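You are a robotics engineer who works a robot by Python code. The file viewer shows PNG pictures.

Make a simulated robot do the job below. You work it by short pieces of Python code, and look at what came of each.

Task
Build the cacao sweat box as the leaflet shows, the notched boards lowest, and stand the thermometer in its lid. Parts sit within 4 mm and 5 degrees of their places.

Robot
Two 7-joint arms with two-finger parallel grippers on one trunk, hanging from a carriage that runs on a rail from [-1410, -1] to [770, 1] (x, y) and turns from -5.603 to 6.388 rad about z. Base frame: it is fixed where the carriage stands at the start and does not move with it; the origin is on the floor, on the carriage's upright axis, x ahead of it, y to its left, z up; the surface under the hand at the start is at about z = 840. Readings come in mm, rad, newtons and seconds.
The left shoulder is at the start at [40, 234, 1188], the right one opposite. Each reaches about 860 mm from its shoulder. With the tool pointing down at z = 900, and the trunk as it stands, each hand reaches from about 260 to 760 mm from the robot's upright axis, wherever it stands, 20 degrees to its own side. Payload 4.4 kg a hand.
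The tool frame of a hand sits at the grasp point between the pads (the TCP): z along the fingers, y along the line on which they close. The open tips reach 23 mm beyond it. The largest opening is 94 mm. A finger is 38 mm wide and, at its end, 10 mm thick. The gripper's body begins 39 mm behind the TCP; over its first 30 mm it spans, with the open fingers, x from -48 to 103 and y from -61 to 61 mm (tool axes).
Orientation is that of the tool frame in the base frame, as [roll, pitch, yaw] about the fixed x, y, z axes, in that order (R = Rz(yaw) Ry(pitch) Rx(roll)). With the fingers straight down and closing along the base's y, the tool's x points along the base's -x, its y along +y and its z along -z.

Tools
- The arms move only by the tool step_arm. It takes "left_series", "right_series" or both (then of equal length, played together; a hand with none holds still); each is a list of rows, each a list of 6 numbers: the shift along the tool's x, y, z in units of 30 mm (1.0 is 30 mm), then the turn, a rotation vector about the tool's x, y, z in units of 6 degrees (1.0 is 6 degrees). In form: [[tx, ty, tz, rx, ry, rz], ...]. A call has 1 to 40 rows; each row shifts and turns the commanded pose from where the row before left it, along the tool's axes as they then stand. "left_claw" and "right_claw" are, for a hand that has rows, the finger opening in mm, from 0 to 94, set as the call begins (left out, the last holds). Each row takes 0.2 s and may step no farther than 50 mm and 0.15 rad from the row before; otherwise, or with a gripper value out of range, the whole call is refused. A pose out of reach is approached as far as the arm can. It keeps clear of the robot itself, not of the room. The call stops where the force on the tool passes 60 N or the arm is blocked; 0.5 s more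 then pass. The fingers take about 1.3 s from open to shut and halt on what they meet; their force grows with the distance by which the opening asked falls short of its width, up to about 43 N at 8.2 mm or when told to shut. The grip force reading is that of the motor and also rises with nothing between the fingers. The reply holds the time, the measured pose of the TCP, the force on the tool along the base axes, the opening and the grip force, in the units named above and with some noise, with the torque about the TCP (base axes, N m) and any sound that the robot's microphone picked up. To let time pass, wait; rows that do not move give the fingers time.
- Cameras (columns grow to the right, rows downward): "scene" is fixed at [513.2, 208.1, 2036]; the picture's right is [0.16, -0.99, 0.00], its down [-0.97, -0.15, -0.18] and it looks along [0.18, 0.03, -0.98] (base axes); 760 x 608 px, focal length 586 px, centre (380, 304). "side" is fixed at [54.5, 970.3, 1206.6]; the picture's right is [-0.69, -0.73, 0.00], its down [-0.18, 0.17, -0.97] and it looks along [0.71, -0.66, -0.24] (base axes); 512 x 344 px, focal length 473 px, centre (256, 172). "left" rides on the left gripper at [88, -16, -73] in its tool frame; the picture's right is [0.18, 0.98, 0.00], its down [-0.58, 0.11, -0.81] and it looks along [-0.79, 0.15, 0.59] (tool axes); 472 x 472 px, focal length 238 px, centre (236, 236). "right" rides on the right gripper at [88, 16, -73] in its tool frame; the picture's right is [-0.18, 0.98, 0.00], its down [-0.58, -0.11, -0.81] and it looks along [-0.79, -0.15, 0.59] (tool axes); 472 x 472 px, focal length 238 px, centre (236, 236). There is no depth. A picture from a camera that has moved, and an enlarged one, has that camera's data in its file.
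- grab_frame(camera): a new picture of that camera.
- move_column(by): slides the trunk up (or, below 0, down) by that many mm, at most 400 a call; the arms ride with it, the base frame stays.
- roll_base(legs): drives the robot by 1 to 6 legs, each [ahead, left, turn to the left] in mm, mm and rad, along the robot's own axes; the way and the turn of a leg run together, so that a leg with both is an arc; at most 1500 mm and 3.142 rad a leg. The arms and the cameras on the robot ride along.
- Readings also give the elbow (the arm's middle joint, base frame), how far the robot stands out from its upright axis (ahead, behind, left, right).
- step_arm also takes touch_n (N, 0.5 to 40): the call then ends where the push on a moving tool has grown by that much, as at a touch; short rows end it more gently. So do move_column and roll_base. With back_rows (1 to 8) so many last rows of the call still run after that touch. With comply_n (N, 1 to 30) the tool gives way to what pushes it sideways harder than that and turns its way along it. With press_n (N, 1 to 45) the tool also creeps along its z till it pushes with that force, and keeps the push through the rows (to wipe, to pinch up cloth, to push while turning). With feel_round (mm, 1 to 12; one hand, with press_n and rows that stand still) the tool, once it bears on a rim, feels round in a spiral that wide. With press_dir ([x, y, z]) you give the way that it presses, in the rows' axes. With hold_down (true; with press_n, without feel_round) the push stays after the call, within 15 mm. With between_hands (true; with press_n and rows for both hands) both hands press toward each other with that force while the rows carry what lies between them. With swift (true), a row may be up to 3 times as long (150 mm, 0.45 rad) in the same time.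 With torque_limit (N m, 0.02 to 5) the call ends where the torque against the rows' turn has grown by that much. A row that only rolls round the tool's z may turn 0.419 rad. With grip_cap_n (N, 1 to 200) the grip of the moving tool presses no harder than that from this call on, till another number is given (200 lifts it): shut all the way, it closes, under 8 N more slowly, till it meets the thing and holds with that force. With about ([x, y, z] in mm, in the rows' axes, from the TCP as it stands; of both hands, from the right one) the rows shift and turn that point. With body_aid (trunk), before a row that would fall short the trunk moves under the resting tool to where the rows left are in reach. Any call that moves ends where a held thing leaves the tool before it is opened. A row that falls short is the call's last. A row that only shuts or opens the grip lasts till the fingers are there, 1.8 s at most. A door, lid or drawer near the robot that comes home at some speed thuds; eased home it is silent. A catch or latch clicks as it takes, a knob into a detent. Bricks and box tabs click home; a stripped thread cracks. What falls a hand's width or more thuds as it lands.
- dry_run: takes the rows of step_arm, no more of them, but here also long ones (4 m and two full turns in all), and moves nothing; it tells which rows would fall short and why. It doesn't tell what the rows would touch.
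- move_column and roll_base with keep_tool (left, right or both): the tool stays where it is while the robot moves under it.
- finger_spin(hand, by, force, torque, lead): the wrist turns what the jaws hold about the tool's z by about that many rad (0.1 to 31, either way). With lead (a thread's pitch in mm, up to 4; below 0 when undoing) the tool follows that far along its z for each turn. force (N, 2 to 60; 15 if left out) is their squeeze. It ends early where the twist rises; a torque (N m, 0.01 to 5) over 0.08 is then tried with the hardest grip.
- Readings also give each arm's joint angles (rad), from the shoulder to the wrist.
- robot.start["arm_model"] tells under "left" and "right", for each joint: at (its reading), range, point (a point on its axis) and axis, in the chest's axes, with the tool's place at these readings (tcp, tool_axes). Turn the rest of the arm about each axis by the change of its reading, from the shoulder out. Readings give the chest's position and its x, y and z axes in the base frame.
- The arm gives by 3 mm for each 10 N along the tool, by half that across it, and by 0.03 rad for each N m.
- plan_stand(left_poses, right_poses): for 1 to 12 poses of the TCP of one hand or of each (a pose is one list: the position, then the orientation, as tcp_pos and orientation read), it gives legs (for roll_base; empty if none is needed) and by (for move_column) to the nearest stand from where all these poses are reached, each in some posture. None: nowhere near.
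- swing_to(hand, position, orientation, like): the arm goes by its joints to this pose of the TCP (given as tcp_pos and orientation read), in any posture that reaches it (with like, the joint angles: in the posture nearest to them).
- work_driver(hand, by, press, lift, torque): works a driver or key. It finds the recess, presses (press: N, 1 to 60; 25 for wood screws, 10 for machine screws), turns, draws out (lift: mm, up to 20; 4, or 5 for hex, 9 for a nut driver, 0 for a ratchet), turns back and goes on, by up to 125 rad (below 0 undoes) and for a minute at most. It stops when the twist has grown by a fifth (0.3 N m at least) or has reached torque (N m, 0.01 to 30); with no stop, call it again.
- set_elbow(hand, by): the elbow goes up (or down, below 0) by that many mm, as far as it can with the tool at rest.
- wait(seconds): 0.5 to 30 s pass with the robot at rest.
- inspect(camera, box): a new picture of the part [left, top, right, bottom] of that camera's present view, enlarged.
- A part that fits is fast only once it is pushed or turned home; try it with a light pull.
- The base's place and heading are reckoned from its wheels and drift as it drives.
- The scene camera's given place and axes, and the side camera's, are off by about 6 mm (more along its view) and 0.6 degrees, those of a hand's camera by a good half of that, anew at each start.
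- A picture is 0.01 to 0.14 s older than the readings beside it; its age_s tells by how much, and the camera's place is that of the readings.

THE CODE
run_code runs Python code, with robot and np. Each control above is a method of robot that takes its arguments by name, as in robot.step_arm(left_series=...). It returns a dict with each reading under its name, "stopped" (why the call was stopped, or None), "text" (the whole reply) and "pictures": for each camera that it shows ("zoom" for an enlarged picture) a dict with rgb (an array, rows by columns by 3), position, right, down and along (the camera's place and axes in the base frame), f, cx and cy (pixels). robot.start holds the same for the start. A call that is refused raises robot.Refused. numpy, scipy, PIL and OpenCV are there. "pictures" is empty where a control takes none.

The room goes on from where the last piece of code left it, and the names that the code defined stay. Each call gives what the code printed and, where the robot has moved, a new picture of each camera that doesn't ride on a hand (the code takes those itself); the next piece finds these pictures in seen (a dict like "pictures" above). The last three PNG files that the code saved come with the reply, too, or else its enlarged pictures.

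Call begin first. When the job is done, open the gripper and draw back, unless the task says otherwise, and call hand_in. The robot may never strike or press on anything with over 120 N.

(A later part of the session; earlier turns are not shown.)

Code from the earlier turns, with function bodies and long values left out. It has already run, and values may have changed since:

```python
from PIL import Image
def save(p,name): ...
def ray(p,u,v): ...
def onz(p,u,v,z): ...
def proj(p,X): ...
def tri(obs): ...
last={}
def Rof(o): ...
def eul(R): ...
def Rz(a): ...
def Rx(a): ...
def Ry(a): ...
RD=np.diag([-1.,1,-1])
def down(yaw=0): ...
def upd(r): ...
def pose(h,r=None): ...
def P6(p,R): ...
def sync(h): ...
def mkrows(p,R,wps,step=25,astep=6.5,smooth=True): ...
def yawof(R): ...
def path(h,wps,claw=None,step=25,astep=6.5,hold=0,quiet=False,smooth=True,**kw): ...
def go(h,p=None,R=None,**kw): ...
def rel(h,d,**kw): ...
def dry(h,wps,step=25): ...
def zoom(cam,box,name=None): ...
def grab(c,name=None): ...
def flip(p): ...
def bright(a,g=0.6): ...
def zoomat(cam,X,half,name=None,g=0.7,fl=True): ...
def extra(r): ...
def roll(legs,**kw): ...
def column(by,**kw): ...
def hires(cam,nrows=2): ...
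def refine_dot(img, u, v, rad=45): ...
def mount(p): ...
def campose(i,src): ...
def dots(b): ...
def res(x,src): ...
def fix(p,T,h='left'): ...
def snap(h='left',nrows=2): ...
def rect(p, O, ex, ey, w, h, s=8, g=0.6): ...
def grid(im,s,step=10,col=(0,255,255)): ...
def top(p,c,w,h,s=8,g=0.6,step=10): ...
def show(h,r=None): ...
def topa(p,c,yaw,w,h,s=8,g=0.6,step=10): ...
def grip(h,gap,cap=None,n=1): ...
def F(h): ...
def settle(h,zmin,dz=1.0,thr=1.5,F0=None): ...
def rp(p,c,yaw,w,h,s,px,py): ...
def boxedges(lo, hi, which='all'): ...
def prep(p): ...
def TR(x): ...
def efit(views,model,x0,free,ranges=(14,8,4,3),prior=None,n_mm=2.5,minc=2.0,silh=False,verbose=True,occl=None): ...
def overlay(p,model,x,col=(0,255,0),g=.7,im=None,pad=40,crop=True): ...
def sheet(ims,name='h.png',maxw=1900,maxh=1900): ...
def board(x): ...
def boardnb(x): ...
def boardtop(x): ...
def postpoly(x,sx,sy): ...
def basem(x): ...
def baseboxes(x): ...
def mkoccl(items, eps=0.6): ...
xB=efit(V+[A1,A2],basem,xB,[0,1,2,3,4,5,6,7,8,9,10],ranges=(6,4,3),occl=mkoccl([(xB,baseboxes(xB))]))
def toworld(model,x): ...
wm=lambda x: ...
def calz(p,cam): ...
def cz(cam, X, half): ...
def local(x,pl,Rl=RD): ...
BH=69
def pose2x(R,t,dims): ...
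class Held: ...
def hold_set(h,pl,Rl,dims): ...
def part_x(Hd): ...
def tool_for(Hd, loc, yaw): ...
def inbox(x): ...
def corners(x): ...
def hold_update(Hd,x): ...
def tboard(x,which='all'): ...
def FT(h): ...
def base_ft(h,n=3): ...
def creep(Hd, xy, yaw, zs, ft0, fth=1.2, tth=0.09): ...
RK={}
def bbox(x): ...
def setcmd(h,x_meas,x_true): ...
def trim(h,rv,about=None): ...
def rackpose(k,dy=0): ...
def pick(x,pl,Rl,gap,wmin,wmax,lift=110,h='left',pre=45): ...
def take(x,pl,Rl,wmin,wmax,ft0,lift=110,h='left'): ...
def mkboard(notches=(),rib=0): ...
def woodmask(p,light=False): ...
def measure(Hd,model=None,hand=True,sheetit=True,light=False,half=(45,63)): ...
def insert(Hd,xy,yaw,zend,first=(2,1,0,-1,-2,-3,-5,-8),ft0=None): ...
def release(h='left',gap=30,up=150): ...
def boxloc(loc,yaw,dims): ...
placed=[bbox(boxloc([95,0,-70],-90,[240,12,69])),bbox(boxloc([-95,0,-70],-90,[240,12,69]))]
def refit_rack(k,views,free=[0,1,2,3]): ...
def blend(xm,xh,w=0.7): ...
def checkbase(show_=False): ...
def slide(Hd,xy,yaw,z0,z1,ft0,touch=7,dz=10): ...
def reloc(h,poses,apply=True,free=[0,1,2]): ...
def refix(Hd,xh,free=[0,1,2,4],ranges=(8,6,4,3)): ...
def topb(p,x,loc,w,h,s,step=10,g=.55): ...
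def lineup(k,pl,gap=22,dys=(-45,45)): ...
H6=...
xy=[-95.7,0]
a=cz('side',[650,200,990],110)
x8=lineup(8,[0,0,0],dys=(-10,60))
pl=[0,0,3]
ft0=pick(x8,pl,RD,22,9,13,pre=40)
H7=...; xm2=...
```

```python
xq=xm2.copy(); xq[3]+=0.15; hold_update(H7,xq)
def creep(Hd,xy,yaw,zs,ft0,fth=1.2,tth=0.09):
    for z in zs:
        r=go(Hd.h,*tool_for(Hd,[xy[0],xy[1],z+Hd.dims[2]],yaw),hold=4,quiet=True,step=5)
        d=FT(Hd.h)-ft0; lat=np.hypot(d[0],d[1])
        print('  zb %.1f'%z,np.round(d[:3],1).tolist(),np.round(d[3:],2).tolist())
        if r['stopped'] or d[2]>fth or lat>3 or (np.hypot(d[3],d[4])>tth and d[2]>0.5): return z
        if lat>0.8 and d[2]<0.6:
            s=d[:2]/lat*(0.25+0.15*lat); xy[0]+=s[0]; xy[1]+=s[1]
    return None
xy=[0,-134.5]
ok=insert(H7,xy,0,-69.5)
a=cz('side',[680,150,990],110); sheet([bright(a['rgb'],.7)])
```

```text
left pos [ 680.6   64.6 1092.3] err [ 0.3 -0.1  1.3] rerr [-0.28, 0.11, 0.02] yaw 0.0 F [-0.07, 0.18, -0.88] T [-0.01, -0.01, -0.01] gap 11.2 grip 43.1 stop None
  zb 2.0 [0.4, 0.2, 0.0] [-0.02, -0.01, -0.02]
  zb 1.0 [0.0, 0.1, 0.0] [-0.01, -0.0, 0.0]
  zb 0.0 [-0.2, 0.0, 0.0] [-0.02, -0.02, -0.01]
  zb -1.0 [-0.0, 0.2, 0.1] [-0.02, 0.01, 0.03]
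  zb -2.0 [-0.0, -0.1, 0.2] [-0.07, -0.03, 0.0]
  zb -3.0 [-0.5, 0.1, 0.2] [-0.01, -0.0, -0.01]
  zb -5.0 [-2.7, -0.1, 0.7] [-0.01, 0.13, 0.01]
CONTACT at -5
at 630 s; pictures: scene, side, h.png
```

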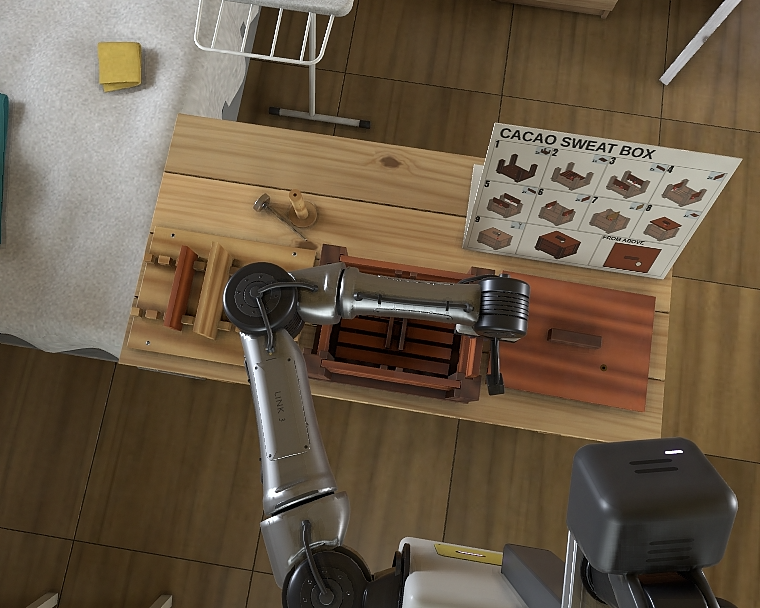

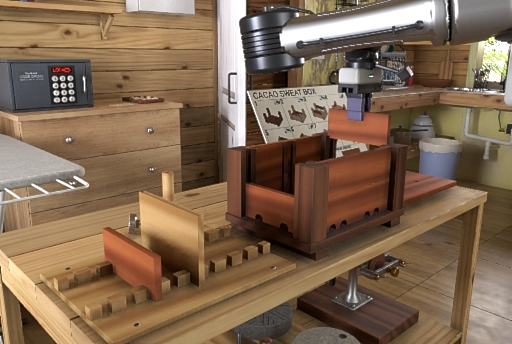

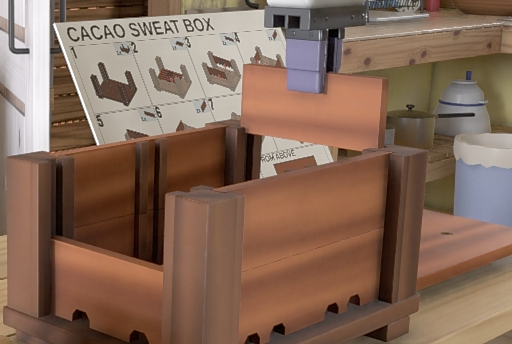

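```python
xy=[-1.2,-134.5]
zc=creep(H7,xy,0,[-5,-7,-10,-14],H7.ft0)
if zc is None and slide(H7,xy,0,-14,-65,H7.ft0):
    zc=creep(H7,xy,0,np.arange(-67.5,-75,-1.),H7.ft0,fth=0.9,tth=0.35); print('seated',zc)
a=cz('side',[680,150,990],110); sheet([bright(a['rgb'],.7)])
```

```text
zb -5.0 [-0.1, 0.0, -0.1] [-0.04, -0.03, -0.02]
  zb -7.0 [0.2, 0.2, 0.0] [-0.02, 0.01, 0.05]
  zb -10.0 [0.1, 0.1, -0.1] [-0.02, 0.01, 0.0]
  zb -14.0 [-0.1, -0.1, -0.2] [0.0, -0.01, 0.0]
  zb -65.0 [-0.2, 0.4, -0.1] [-0.01, -0.03, -0.01] [-1.2, -134.5]
  zb -67.5 [-0.4, 0.0, -0.0] [-0.03, -0.03, -0.01]
  zb -68.5 [0.2, 0.1, -0.1] [-0.05, -0.01, -0.02]
  zb -69.5 [-0.1, -0.0, -0.5] [0.0, -0.01, 0.03]
  zb -70.5 [-0.8, 0.4, 3.4] [-0.03, -0.0, 0.02]
seated -70.5
at 646 s; pictures: scene, side, h.png
```

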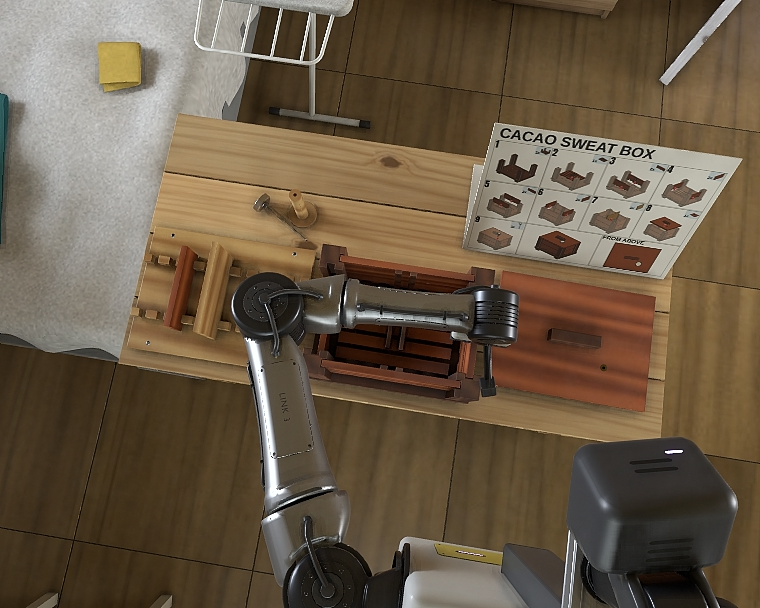

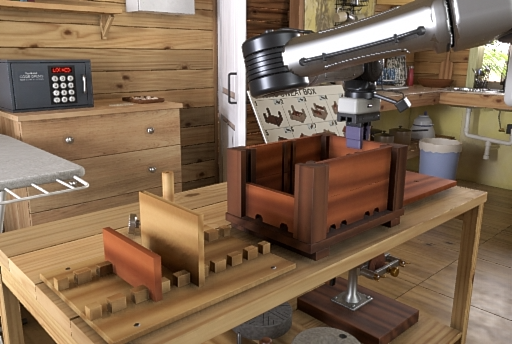

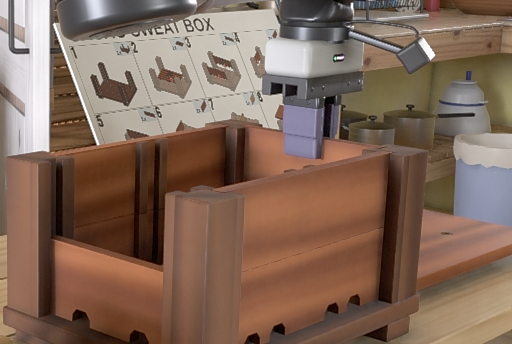

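```python
release(up=90)
placed.append(bbox(boxloc([0,-134.5,-0.5],0,[160,12,69])))
go('left',[660,480,1110],down(0))
checkbase()
x3=lineup(3,[0,0,0],dys=(-10,60))
```

```text
left pos [ 679.2   65.1 1018.4] err [0.2 0.2 1.9] rerr [-0.16, 0.11, 0.07] yaw 0.1 F [-0.1, -0.06, -0.23] T [0.03, 0.02, -0.01] gap 30.3 grip 0.0 stop None
left pos [ 678.5   65.9 1059.5] err [-0.5  1.   3. ] rerr [-0.16, 0.11, 0.07] yaw 0.1 F [0.6, 0.9, -0.4] T [-0.03, 0.02, -0.01] gap 30.3 grip 0.0 stop None
left pos [ 679.4   65.9 1109.4] err [0.4 1.  2.9] rerr [-0.16, -0.0, 0.07] yaw 0.1 F [0.2, -1.0, 0.3] T [0.0, -0.06, -0.02] gap 30.3 grip 0.0 stop None
left pos [ 658.3  480.  1110.4] err [-1.7  0.   0.4] rerr [-0.09, 0.11, 0.02] yaw 0.0 F [0.4, -1.2, 0.2] T [0.0, 0.0, 0.02] gap 30.3 grip 0.1 stop None
base shift [0.23, 0.07, -0.02]
left pos [ 638.4  631.4 1083.1] err [-1.6 -0.1 -1.9] rerr [-0.32, -0.2, 0.15] yaw 0.1 F [-0.11, 0.3, 0.15] T [-0.03, 0.01, 0.0] gap 93.4 grip 0.0 stop None
left pos [ 638.5  701.1 1083.1] err [-1.5 -0.4 -1.9] rerr [-0.32, -0.2, 0.09] yaw 0.1 F [-0.37, 0.66, 0.05] T [0.0, 0.01, 0.02] gap 93.4 grip 0.0 stop None
fit [693.89, 640.46, 922.03, -0.0, 0.03, 0.18, 160.2, 11.8, 69.0] n 714 med px 0.67 [(357, 0.8), (357, 0.58)]
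left pos [693.5 640.4 982.3] err [-0.4  0.1 -1.7] rerr [-0.09, 0.03, 0.04] yaw 0.1 F [-0.1, 0.03, 0.03] T [0.02, 0.0, 0.0] gap 21.5 grip 0.1 stop None
fit [693.89, 640.52, 922.03, 0.05, 0.03, 0.18, 160.2, 11.8, 69.0] n 98 med px 0.53 [(98, 0.53)]
hover dy 0.06365393930366281
at 665 s; pictures: scene, side, h.png
```

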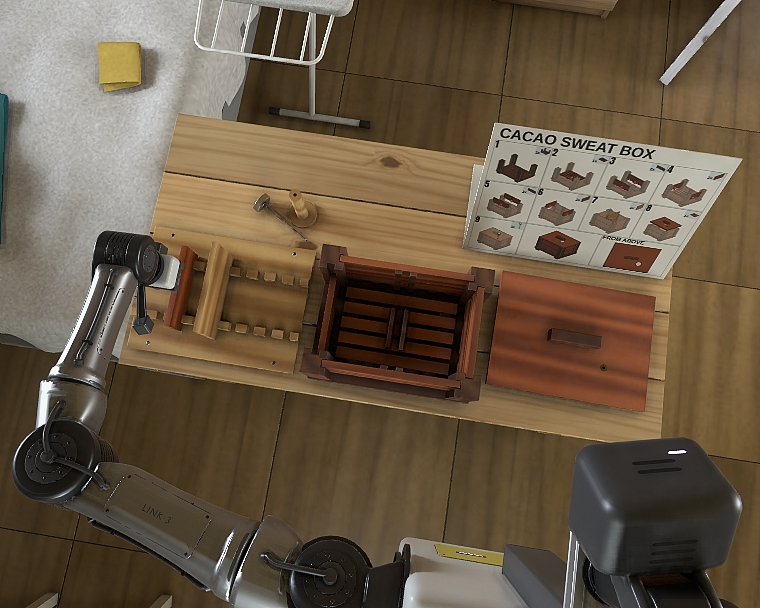

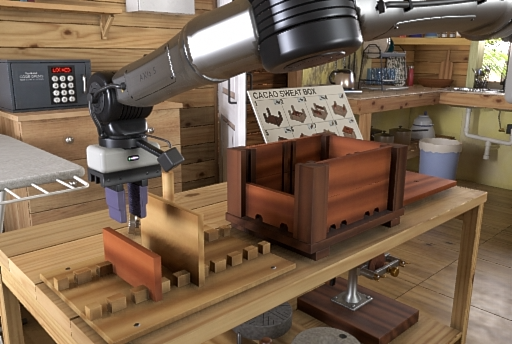

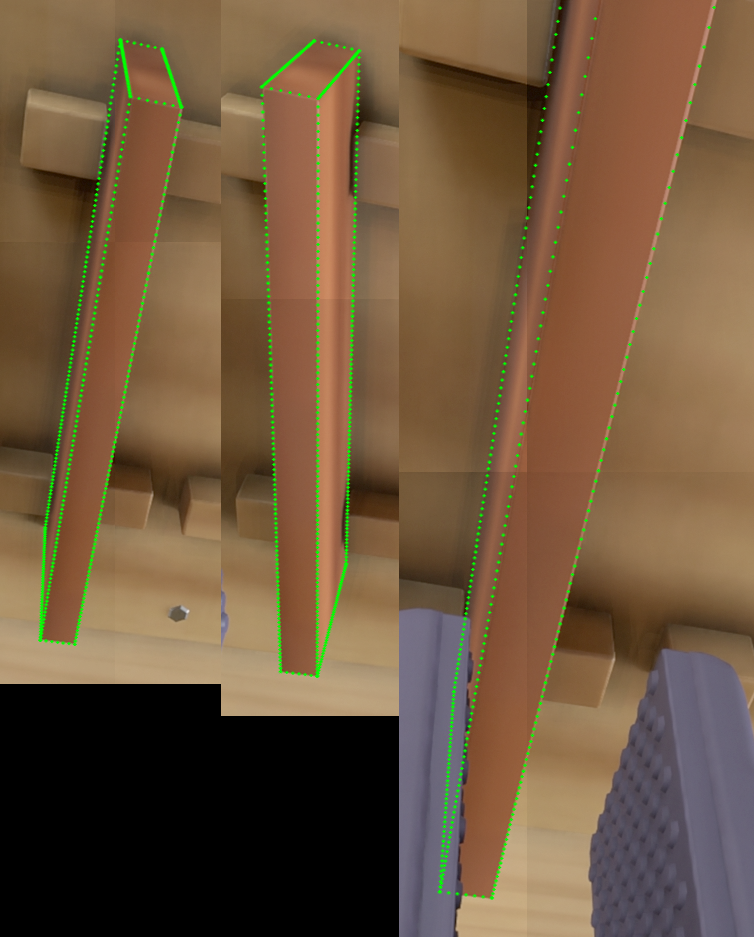

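```python
pl=[0,0,3]
ft0=pick(x3,pl,RD,22,9,13,pre=40)
if ft0 is not None:
    H8=take(x3,pl,RD,9,13,ft0,lift=195)
    if H8 is not None and not last['stopped']:
        del RK[3]
        H8.model=mkboard((),0)
        hov=tool_for(H8,[0,134.5,BH+10],0)
        wps=[(hov[0]+[0,0,22],hov[1]),hov]
        d=dry('left',wps+[tool_for(H8,[0,134.5,-1],0)])
        if 'every row' in d['text']:
            path('left',wps,step=22,hold=2)
            xh,xm=measure(H8); xm2=refix(H8,xh)
```

```text
left pos [692.2 640.2 963.1] err [-1.7 -0.2 -1.9] rerr [-0.09, 0.03, 0.15] yaw 0.2 F [-0.04, 0.1, -0.04] T [0.01, -0.02, -0.01] gap 21.5 grip 0.1 stop None
left pos [693.4 639.4 923.5] err [-0.5 -1.1 -1.5] rerr [-0.09, 0.03, 0.04] yaw 0.1 F [0.32, 0.02, -0.37] T [-0.01, 0.02, -0.02] gap 21.5 grip 0.1 stop None
left pos [693.4 639.5 923.6] err [-0.5 -1.  -1.4] rerr [-0.09, 0.03, 0.15] yaw 0.2 F [-0.02, 0.18, 0.2] T [0.01, 0.02, 0.02] gap 11.3 grip 42.9 stop None
ft after grip [-0.02, 0.14, 0.2, 0.02, 0.01, 0.03]
left pos [692.7 640.1 948.6] err [-1.2 -0.3 -1.4] rerr [-0.09, 0.03, 0.15] yaw 0.2 F [0.23, -0.12, -0.98] T [-0.01, 0.02, 0.03] gap 11.3 grip 43.3 stop None
left pos [ 692.6  641.1 1118.1] err [-1.4  1.2 -1.9] rerr [-0.09, 0.03, 0.15] yaw 0.2 F [-0.28, -0.04, -0.49] T [0.03, 0.02, 0.0] gap 11.3 grip 43.2 stop None
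10 rows: every row is in reach
left pos [ 677.9  335.2 1097. ] err [-2.1 -0.   0. ] rerr [-0.09, 0.14, 0.1] yaw 0.2 F [0.5, -0.14, -1.41] T [0.03, 0.05, -0.04] gap 11.3 grip 43.0 stop None
fit [680.12, 335.6, 1092.82, 0.37, -0.09, -0.01, 160.2, 11.8, 69.0] n 388 med px 0.51 [(161, 0.4), (134, 0.46), (49, 0.69), (44, 0.89)]
expected [0.0, 134.5, 79.0, 0.0, 0.0, -0.0] 
hand cam [-0.01, 134.82, 78.16, 0.02, 0.0, -0.19] 
fixed    [0.09, 134.87, 77.85, 0.26, -0.12, -0.19] 
bottom ends (fixed) [[-79.86, 134.28, 8.68], [80.34, 135.02, 9.02]] (hand) [[-80.11, 134.57, 9.16], [80.09, 134.62, 9.16]]
fit [679.99, 335.42, 1092.79, 0.13, -0.02, 0.08, 160.2, 11.8, 69.0] n 390 med px 0.69 [(161, 0.45), (134, 1.29), (49, 0.78), (46, 0.81)]
fixed    [-0.04, 134.69, 77.82, 0.02, -0.05, -0.09] bottom ends [[-80.07, 134.55, 8.75], [80.13, 134.6, 8.89]]
at 682 s; pictures: scene, side, h.png
```

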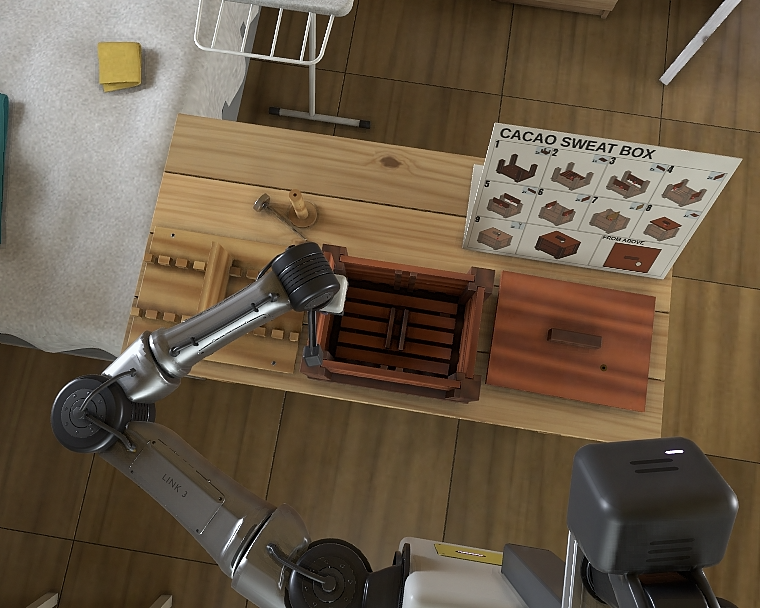

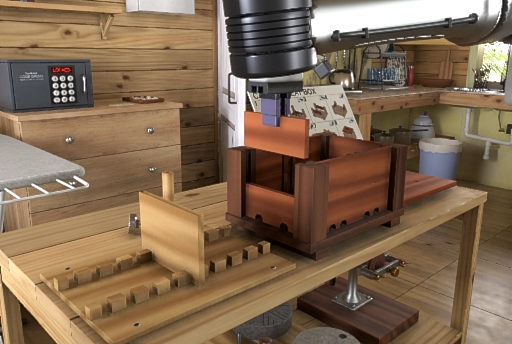

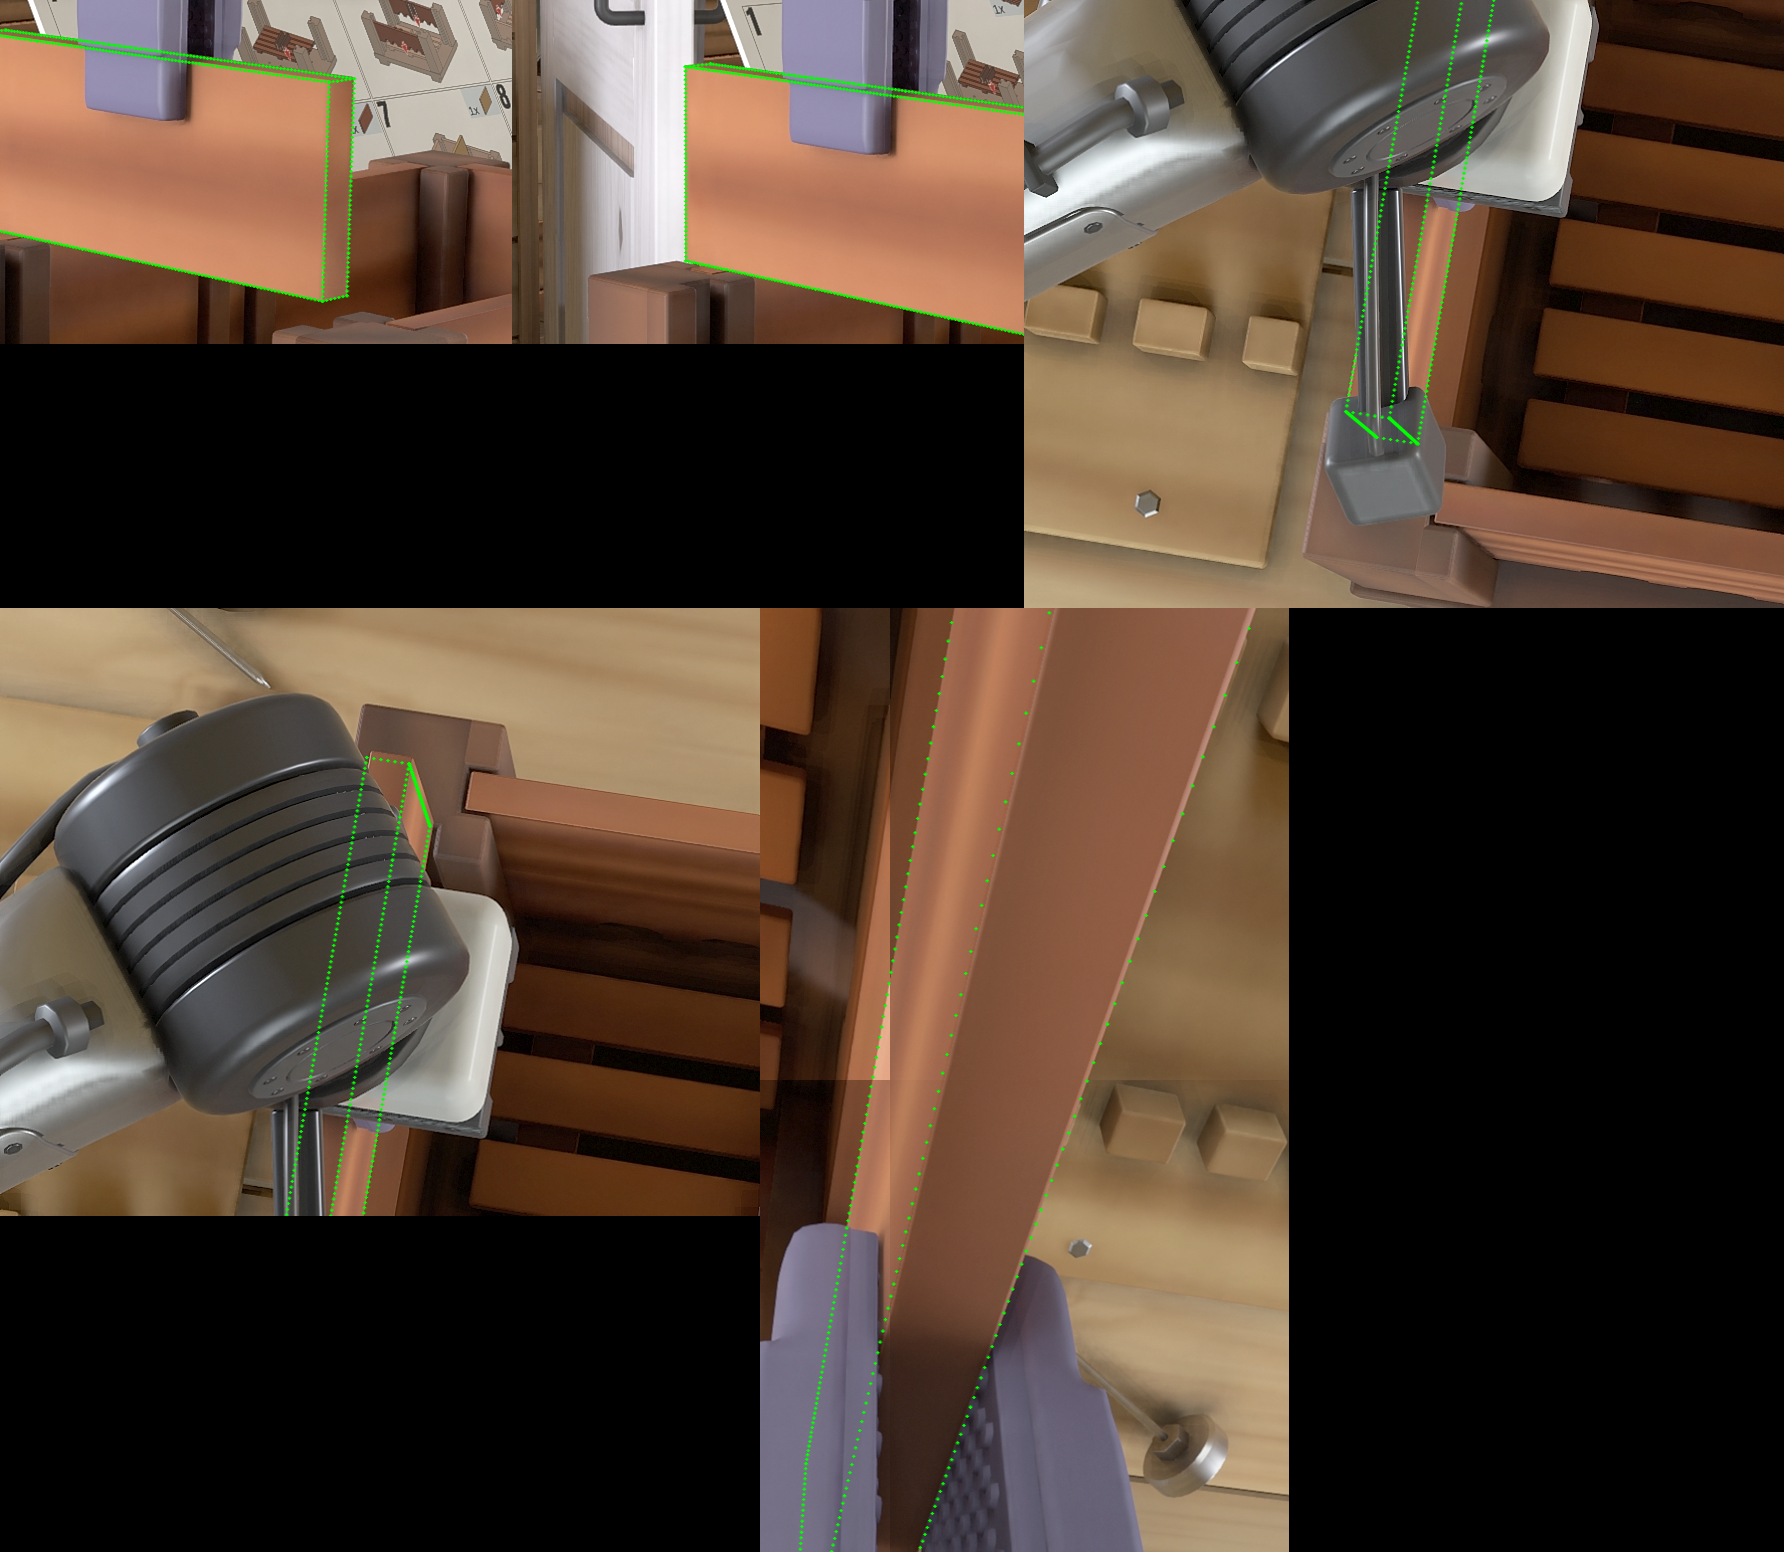

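```python
xq=boxloc([0.9,134.2,77.85],0.05,xm[6:9]); hold_update(H8,xq)
xy=[0,134.5]
def insert(Hd,xy,yaw,zend,first=(2,1,0,-1,-2,-3,-4,-6,-9)):
    go(Hd.h,*tool_for(Hd,[xy[0],xy[1],Hd.dims[2]+4],yaw),hold=2)
    ft0=base_ft(Hd.h); Hd.ft0=ft0
    zc=creep(Hd,xy,yaw,first,ft0)
    if zc is not None: print('CONTACT at',zc); return False
    if not slide(Hd,xy,yaw,first[-1],zend+4,ft0): print('BLOCKED'); return False
    zc=creep(Hd,xy,yaw,np.arange(zend+2,zend-5,-1.),ft0,fth=0.9,tth=0.35); print('seated at',zc)
    return zc is not None
ok=insert(H8,xy,0,-69.5)
a=cz('side',[680,250,990],110); sheet([bright(a['rgb'],.7)])
```

```text
left pos [ 678.2  334.4 1093.2] err [-0.9 -1.1  1.1] rerr [-0.09, 0.03, 0.15] yaw 0.2 F [0.49, -0.2, -0.67] T [0.02, 0.04, -0.02] gap 11.3 grip 43.1 stop None
  zb 2.0 [-0.2, -0.4, -0.1] [0.01, -0.04, 0.02]
  zb 1.0 [0.2, -0.1, -0.4] [0.01, -0.04, -0.03]
  zb 0.0 [-0.2, -0.1, -0.2] [0.03, -0.06, -0.05]
  zb -1.0 [-0.6, -0.3, -0.1] [0.03, -0.03, -0.03]
  zb -2.0 [-0.0, 0.2, -0.3] [0.01, -0.05, 0.01]
  zb -3.0 [-0.3, -0.2, 0.0] [-0.03, -0.08, 0.05]
  zb -4.0 [-0.2, -0.4, -0.1] [0.02, -0.06, 0.02]
  zb -6.0 [0.0, -0.2, -0.4] [0.03, -0.02, 0.01]
  zb -9.0 [0.0, -0.2, 0.2] [0.0, -0.04, 0.02]
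  zb -65.5 [-0.2, -0.2, -1.0] [0.02, -0.03, 0.04] [0.0, 134.5]
  zb -67.5 [-0.2, -0.2, -0.2] [0.03, -0.07, -0.01]
  zb -68.5 [0.0, -0.3, -0.2] [0.03, -0.02, -0.02]
  zb -69.5 [-0.1, -0.3, -0.3] [0.04, -0.02, 0.0]
  zb -70.5 [-1.6, -0.3, 3.1] [0.0, -0.03, 0.02]
seated at -70.5
at 706 s; pictures: scene, side, h.png
```

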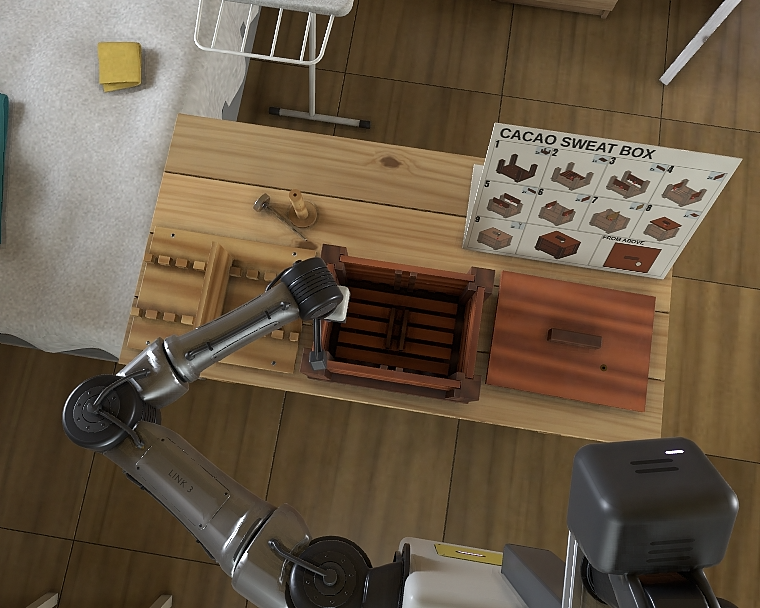

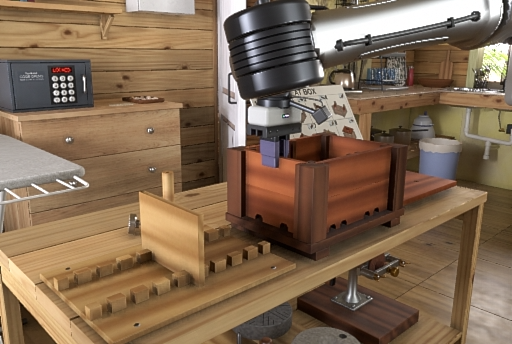

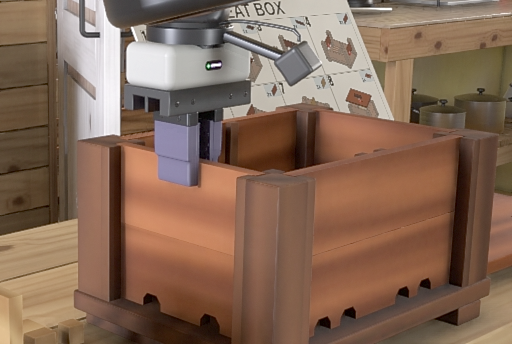

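```python
release(up=90)
placed.append(bbox(boxloc([0,134.5,-0.5],0,[160,12,69])))
vs,x=reloc('left',[([690,290,1120],down(-90)),([640,218,1130],down(0)@Ry(15)),([660,150,1115],down(45)),([650,290,1120],down(-45))],apply=True)
sheet([topb(p,x,[0,0,-0.5],70,220,4.2) for p in vs])
go('left',[650,480,1120],down(0))
sc_=cz('scene',[680,201,1014],85)
Image.fromarray(topb(sc_,xB,[0,0,-0.5],330,260,4)).save('h2.png')
dry('left',[([694,567,1160],down(0)),([680,201,1160],down(0)),([680,201,1010],down(0))])
```

```text
left pos [ 679.5  335.1 1019. ] err [ 0.4 -0.7  1.4] rerr [-0.09, 0.03, 0.03] yaw 0.1 F [-0.09, -0.1, -0.05] T [0.0, -0.01, -0.03] gap 30.1 grip 0.1 stop None
left pos [ 679.4  334.3 1058.4] err [ 0.3 -1.5  0.8] rerr [-0.15, 0.03, 0.03] yaw 0.1 F [0.5, -0.1, -0.8] T [0.0, 0.04, -0.03] gap 30.1 grip 0.0 stop None
left pos [ 679.   335.8 1108.4] err [-0.1  0.   0.8] rerr [-0.09, 0.03, 0.15] yaw 0.2 F [-0.2, 0.5, -0.2] T [-0.03, 0.03, 0.02] gap 30.1 grip 0.1 stop None
left pos [ 690.1  288.8 1120. ] err [ 0.1 -1.2  0. ] rerr [-0.17, 0.03, 0.07] yaw -89.9 F [0.06, -0.29, -0.09] T [0.01, 0.02, -0.02] gap 93.8 grip 0.0 stop None
left pos [ 640.8  218.5 1131.7] err [0.8 0.5 1.7] rerr [-0.37, 0.18, 0.3] yaw 0.3 F [-0.11, 0.16, 0.38] T [-0.02, 0.04, 0.0] gap 93.8 grip 0.0 stop None
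left pos [ 660.8  150.2 1117.3] err [0.8 0.2 2.3] rerr [-0.67, 0.14, 0.3] yaw 45.3 F [0.09, -0.24, 0.05] T [-0.02, 0.02, 0.0] gap 93.8 grip 0.1 stop None
left pos [ 648.9  289.4 1119.9] err [-1.1 -0.6 -0.1] rerr [-0.75, -0.06, 0.16] yaw -44.8 F [-0.02, 0.15, 0.19] T [0.02, 0.02, -0.03] gap 93.8 grip 0.1 stop None
fit [679.99, 201.39, 1013.87, 0.11, 0.03, 0.18, 94.9, 134.54, 21.38, 7.2, 8.86, 139.6] n 1746 med px 1.11 [(420, 1.1), (398, 0.97), (462, 1.07), (466, 1.22)]
delta [-0.25, 0.41, -0.68, 0.0, 0.0, 0.0] free6 [-0.2, 0.18, -1.23, 0.05, 0.01, 0.3]
left pos [ 649.3  480.6 1118.2] err [-0.7  0.6 -1.8] rerr [-0.38, 0.17, 0.55] yaw 0.6 F [0.0, -0.2, -0.1] T [0.01, 0.02, 0.0] gap 93.8 grip 0.0 stop None
16 rows: every row is in reach
at 730 s; pictures: scene, side, h.png, h2.png
```

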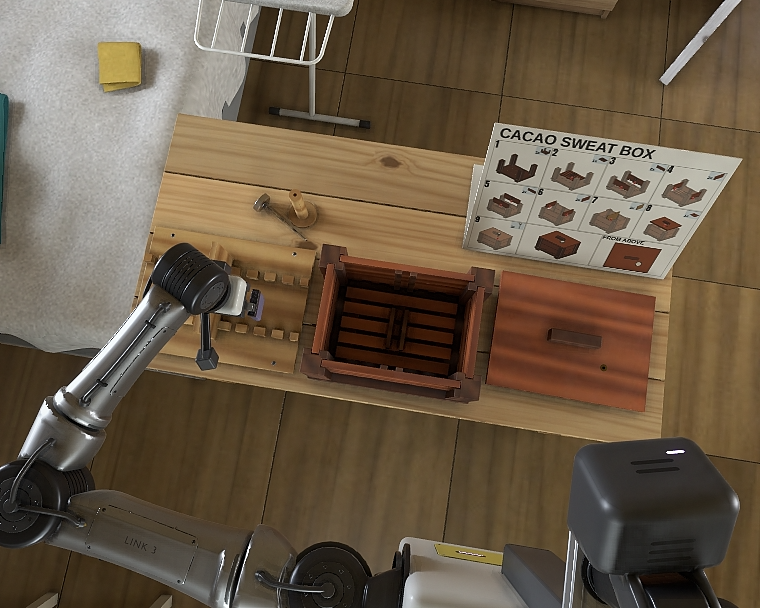

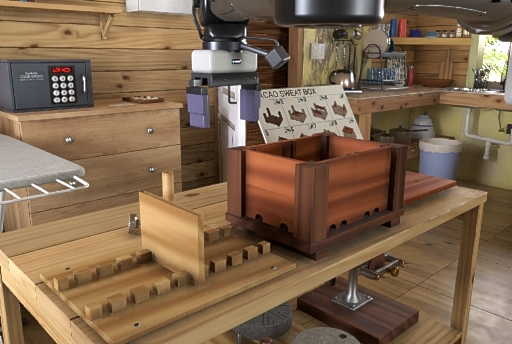

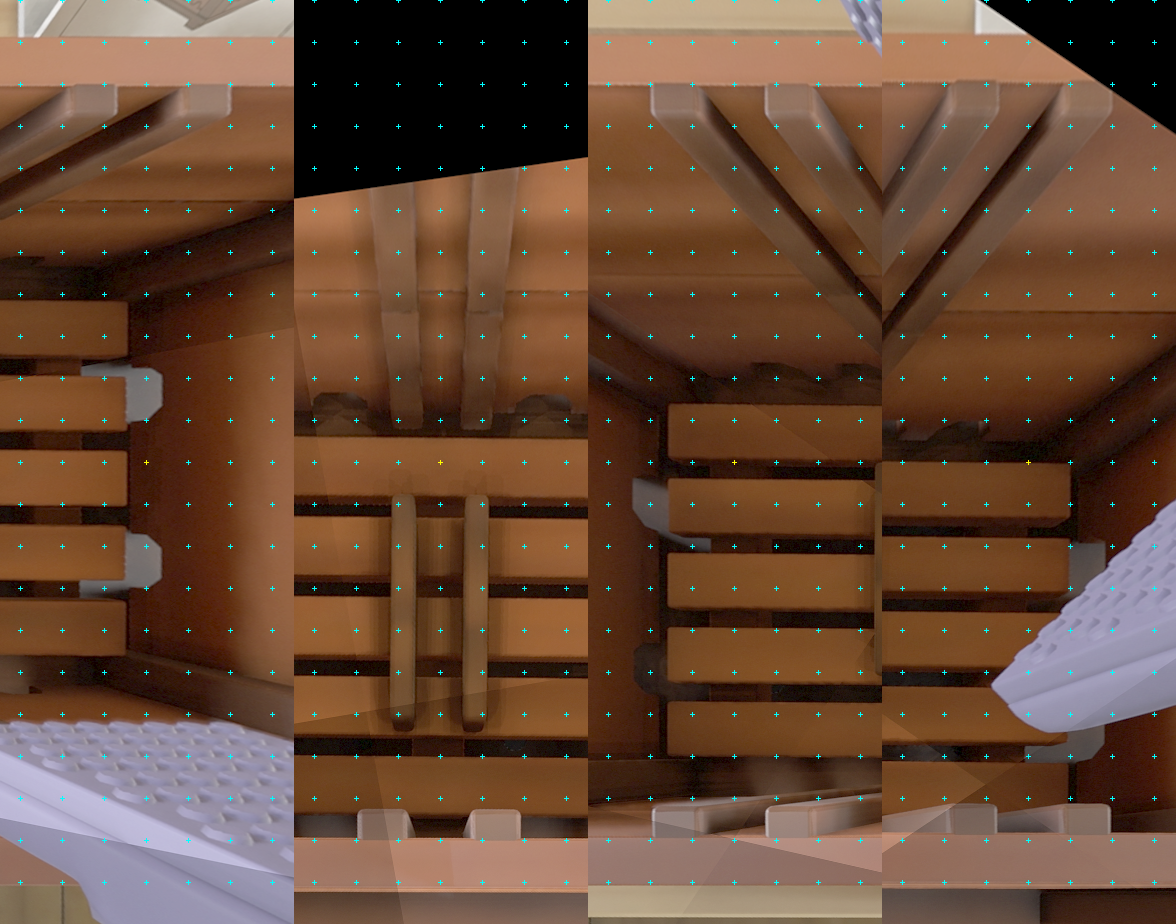

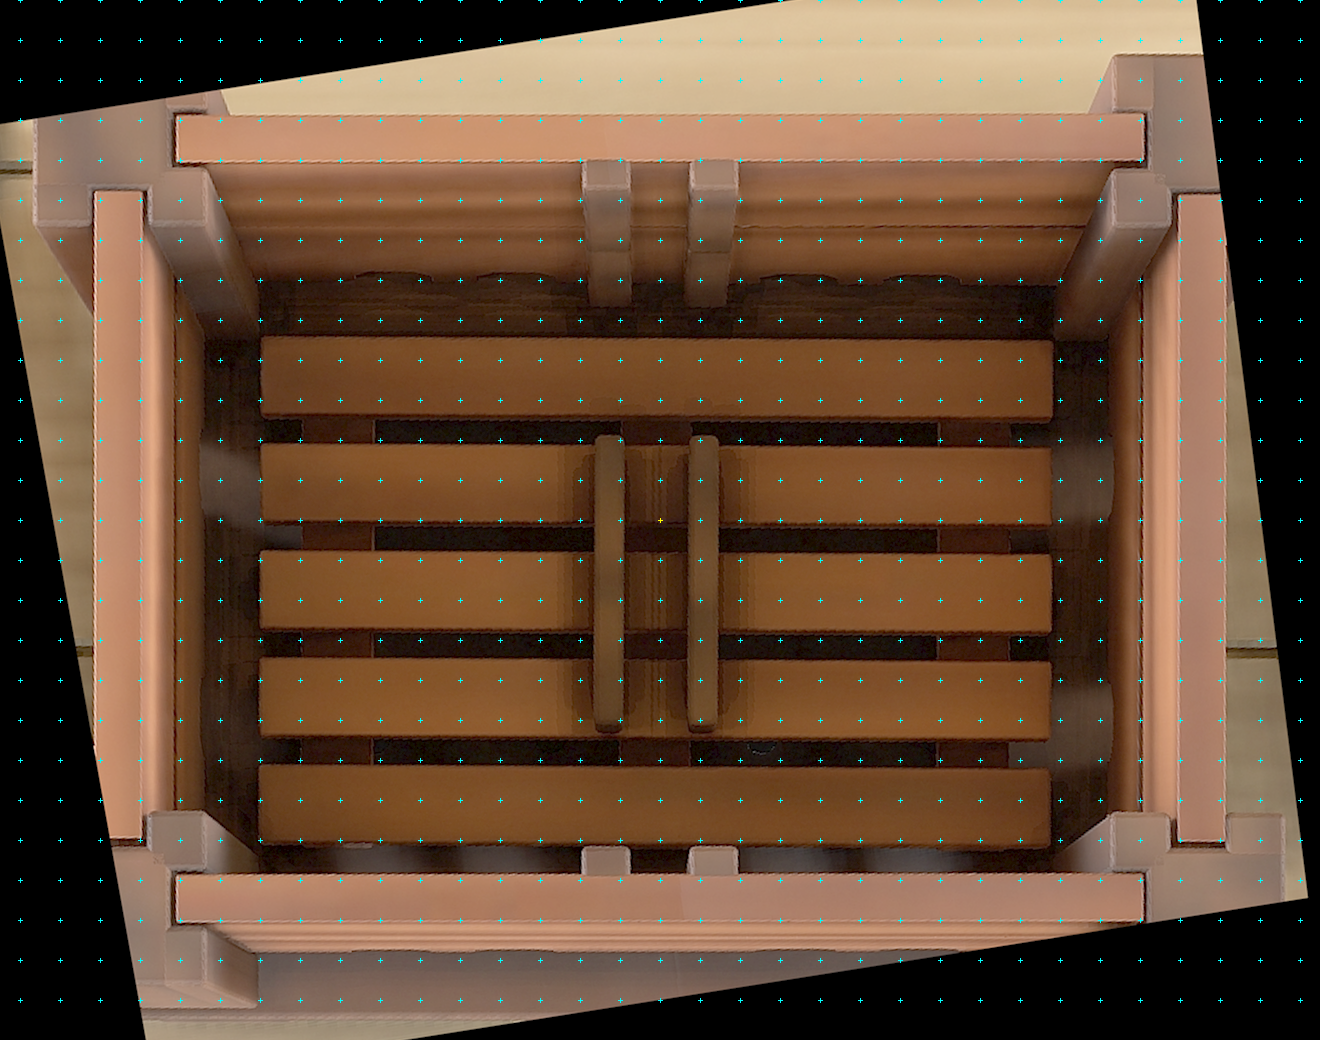

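```python
ab=[]
for p_,R_ in [([640,540,1130],down(0)@Ry(10)),([640,630,1130],down(0)@Ry(10)),([690,650,1110],down(-90)@Ry(10))]:
    go('left',p_,R_,hold=2); ab.append(snap())
x0=rackpose(4); x0[2]=970; x0[0]=694.3; x0[1]=566.5
x4=efit(ab,boardnb,x0,[0,1,2,3,5,6,7,8],ranges=(20,14,8,4,3),n_mm=1.5)
RK[4]=x4.copy(); x4=rackpose(4)
go('left',[690,600,1100],down(0))
go('left',*local(x4,[0,0,62]),claw=24,hold=6)
p=snap(); x_=efit([p],boardtop,x4,[1],ranges=(14,8,4,3)); print('hover dy',x_[1]-x4[1])
sheet([overlay(q,board,RK[4]) for q in ab+[p]]); x4[1]=x_[1]
```

```text
left pos [ 639.1  539.  1126.5] err [-0.9 -1.  -3.5] rerr [-0.09, 0.03, 0.28] yaw 0.3 F [-0.33, 0.33, 0.37] T [0.0, 0.02, -0.02] gap 93.8 grip 0.0 stop None
left pos [ 637.7  630.9 1126.5] err [-2.3  0.9 -3.5] rerr [-0.37, 0.03, 0.33] yaw 0.3 F [-0.12, 0.35, 0.35] T [0.0, 0.02, 0.0] gap 93.8 grip 0.0 stop None
left pos [ 688.4  649.3 1105.7] err [-1.6 -0.7 -4.3] rerr [-0.6, 0.37, 0.25] yaw -89.8 F [0.1, -0.31, -0.08] T [-0.01, -0.01, 0.0] gap 93.8 grip 0.0 stop None
fit [695.84, 566.26, 969.18, -0.22, 0.03, 0.13, 173.4, 10.49, 1.52] n 707 med px 0.27 [(238, 0.39), (241, 0.24), (228, 0.23)]
left pos [ 687.   598.9 1097. ] err [-3.  -1.1 -3. ] rerr [-0.32, -0.0, 0.09] yaw 0.1 F [0.1, 0.8, 0.6] T [-0.01, 0.01, 0.01] gap 93.8 grip 0.1 stop None
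left pos [ 694.7  565.1 1028.4] err [-1.2 -1.  -2.8] rerr [-0.39, 0.08, -0.02] yaw 0.1 F [-0.21, -0.09, -0.09] T [-0.01, 0.04, -0.03] gap 23.6 grip 0.0 stop None
fit [695.84, 567.09, 969.18, 0.11, 0.03, 0.18, 173.4, 10.49, 1.52] n 100 med px 0.48 [(100, 0.48)]
hover dy 0.8287427827903002
at 746 s; pictures: scene, side, h.png
```

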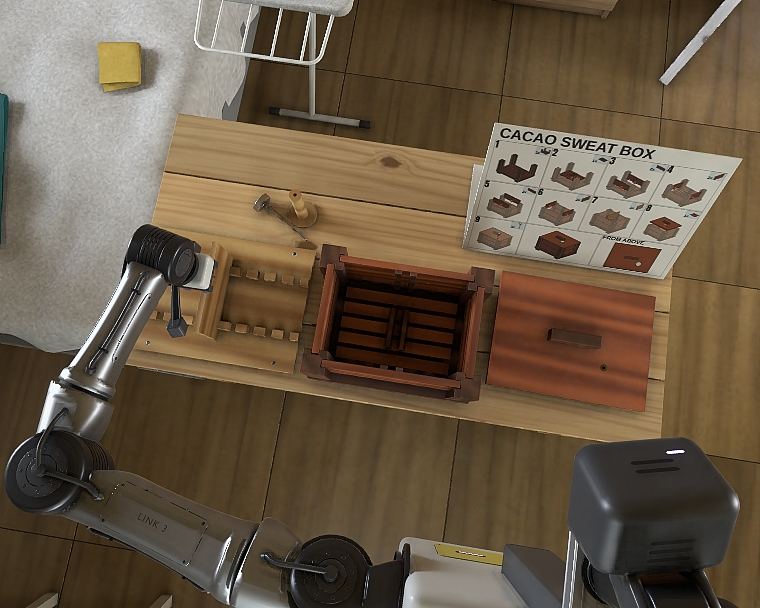

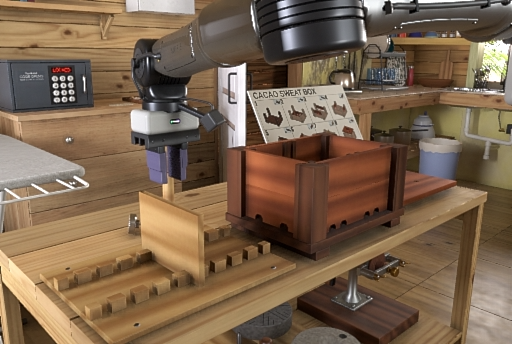

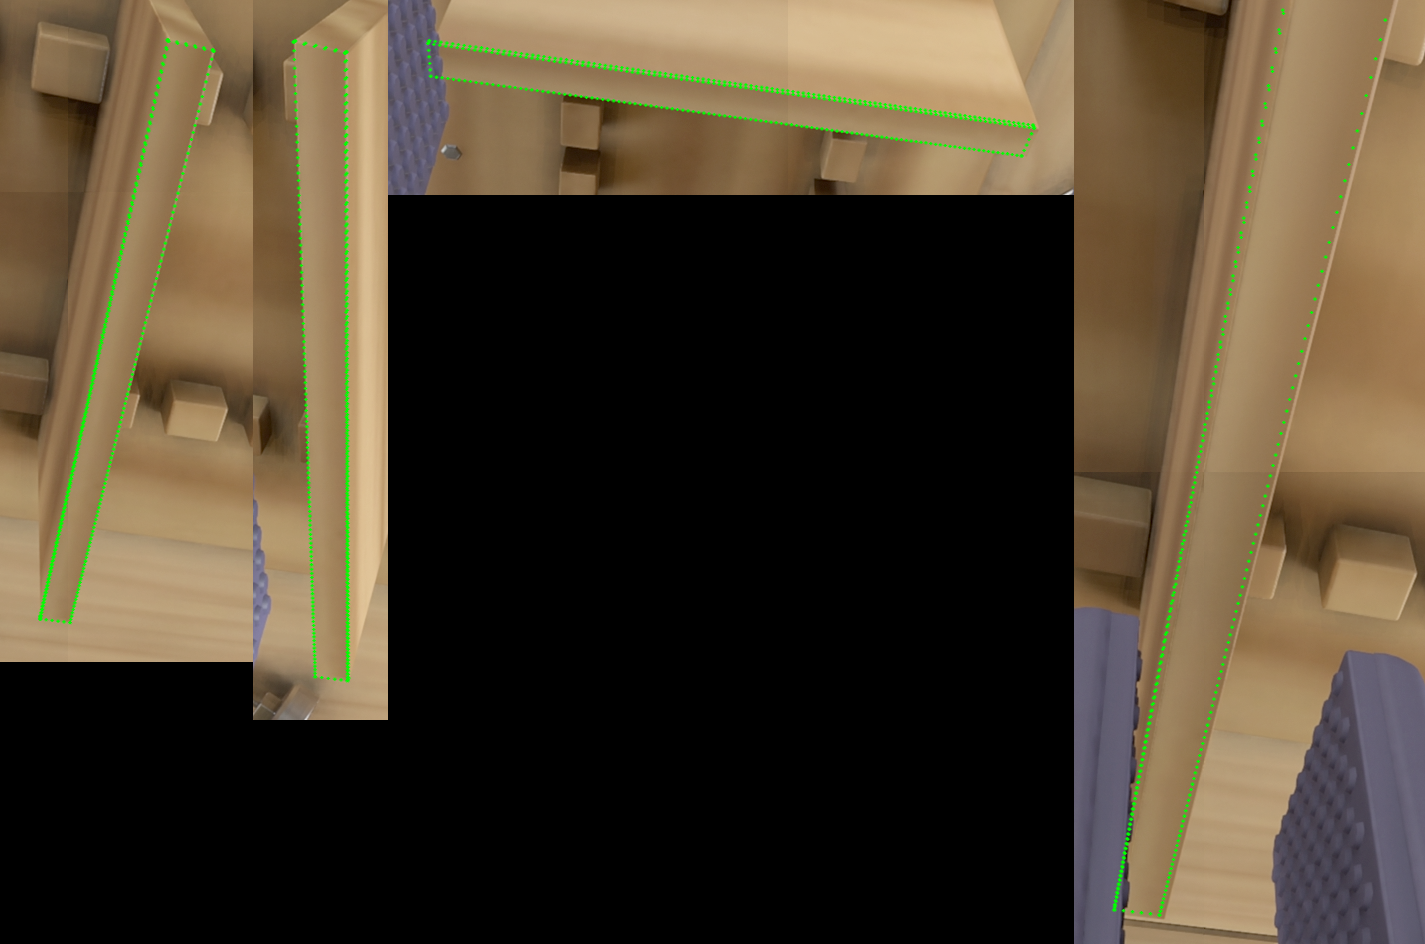

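```python
x4[8]=117.6; x4[2]=970; x4[0]=695.3; x4[3]=0
pl=[0,0,-1]
ft0=pick(x4,pl,RD,24,8,12,pre=40)
if ft0 is not None:
    H9=take(x4,pl,RD,8,12,ft0,lift=190)
    if H9 is not None and not last['stopped']:
        H9.model=mkboard((),0)
        hov=tool_for(H9,[0.5,0,117.6+10],0)
        wps=[(hov[0]+[0,0,18],hov[1]),hov]
        d=dry('left',wps+[tool_for(H9,[0,0,-3],0)])
        if 'every row' in d['text']:
            path('left',wps,step=22,hold=2)
            xh,xm=measure(H9,light=True,half=(60,63)); xm2=refix(H9,xh,free=[0,1,2,4,8])
print(last['left_joint angles'],last['left_elbow'])
```

```text
left pos [ 693.3  566.1 1006.7] err [-2.  -0.9 -2.3] rerr [-0.39, 0.08, 0.09] yaw 0.1 F [0.46, 0.06, -0.23] T [0.0, -0.01, -0.04] gap 23.6 grip 0.2 stop None
left pos [693.2 565.8 966.1] err [-2.1 -1.3 -2.9] rerr [-0.39, 0.08, 0.09] yaw 0.1 F [0.14, -0.33, -0.39] T [-0.01, 0.03, -0.03] gap 23.6 grip 0.1 stop None
left pos [693.2 565.9 966.1] err [-2.1 -1.2 -2.9] rerr [-0.39, 0.08, 0.09] yaw 0.1 F [0.11, 0.16, -0.09] T [0.0, 0.0, -0.03] gap 10.3 grip 43.4 stop None
ft after grip [0.26, 0.26, -0.19, -0.01, -0.01, -0.03]
left pos [693.1 566.2 991.1] err [-2.2 -0.8 -2.9] rerr [-0.39, 0.08, 0.09] yaw 0.1 F [0.13, -0.11, -1.11] T [-0.01, -0.02, -0.03] gap 10.3 grip 43.1 stop None
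left pos [ 694.4  566.9 1157.1] err [-1.   0.4 -1.9] rerr [-0.39, 0.08, 0.09] yaw 0.1 F [-0.09, 0.17, -1.19] T [0.0, 0.05, -0.02] gap 10.3 grip 42.7 stop None
13 rows: every row is in reach
left pos [ 681.   199.6 1141.2] err [ 0.2 -1.   0.1] rerr [-0.39, 0.08, -0.02] yaw 0.1 F [0.03, 0.11, -1.8] T [0.0, -0.02, 0.02] gap 10.3 grip 42.9 stop None
fit [681.77, 200.84, 1141.78, 0.2, 0.07, 0.09, 173.4, 10.49, 117.6] n 815 med px 0.32 [(318, 0.29), (320, 0.3), (142, 0.37), (35, 0.58)]
expected [0.5, -0.0, 127.6, -0.0, 0.0, -0.0] 
hand cam [0.49, 0.68, 126.77, 0.02, 0.0, -0.28] 
fixed    [1.46, 0.26, 127.24, 0.09, 0.04, -0.09] 
bottom ends (fixed) [[-85.33, -0.07, 9.7], [88.07, 0.21, 9.57]] (hand) [[-86.21, 0.06, 9.17], [87.19, 0.14, 9.17]]
fit [681.79, 200.79, 1141.75, 0.13, 0.07, 0.04, 173.4, 10.49, 117.57] n 783 med px 0.32 [(307, 0.31), (309, 0.3), (136, 0.39), (31, 0.55)]
fixed    [1.48, 0.21, 127.2, 0.02, 0.04, -0.14] bottom ends [[-85.3, -0.12, 9.69], [88.11, -0.05, 9.58]]
[1.358, 0.86, -1.258, 2.175, 1.545, -1.768, 1.293] [563.0, 498.4, 1240.5]
at 764 s; pictures: scene, side, h.png
```

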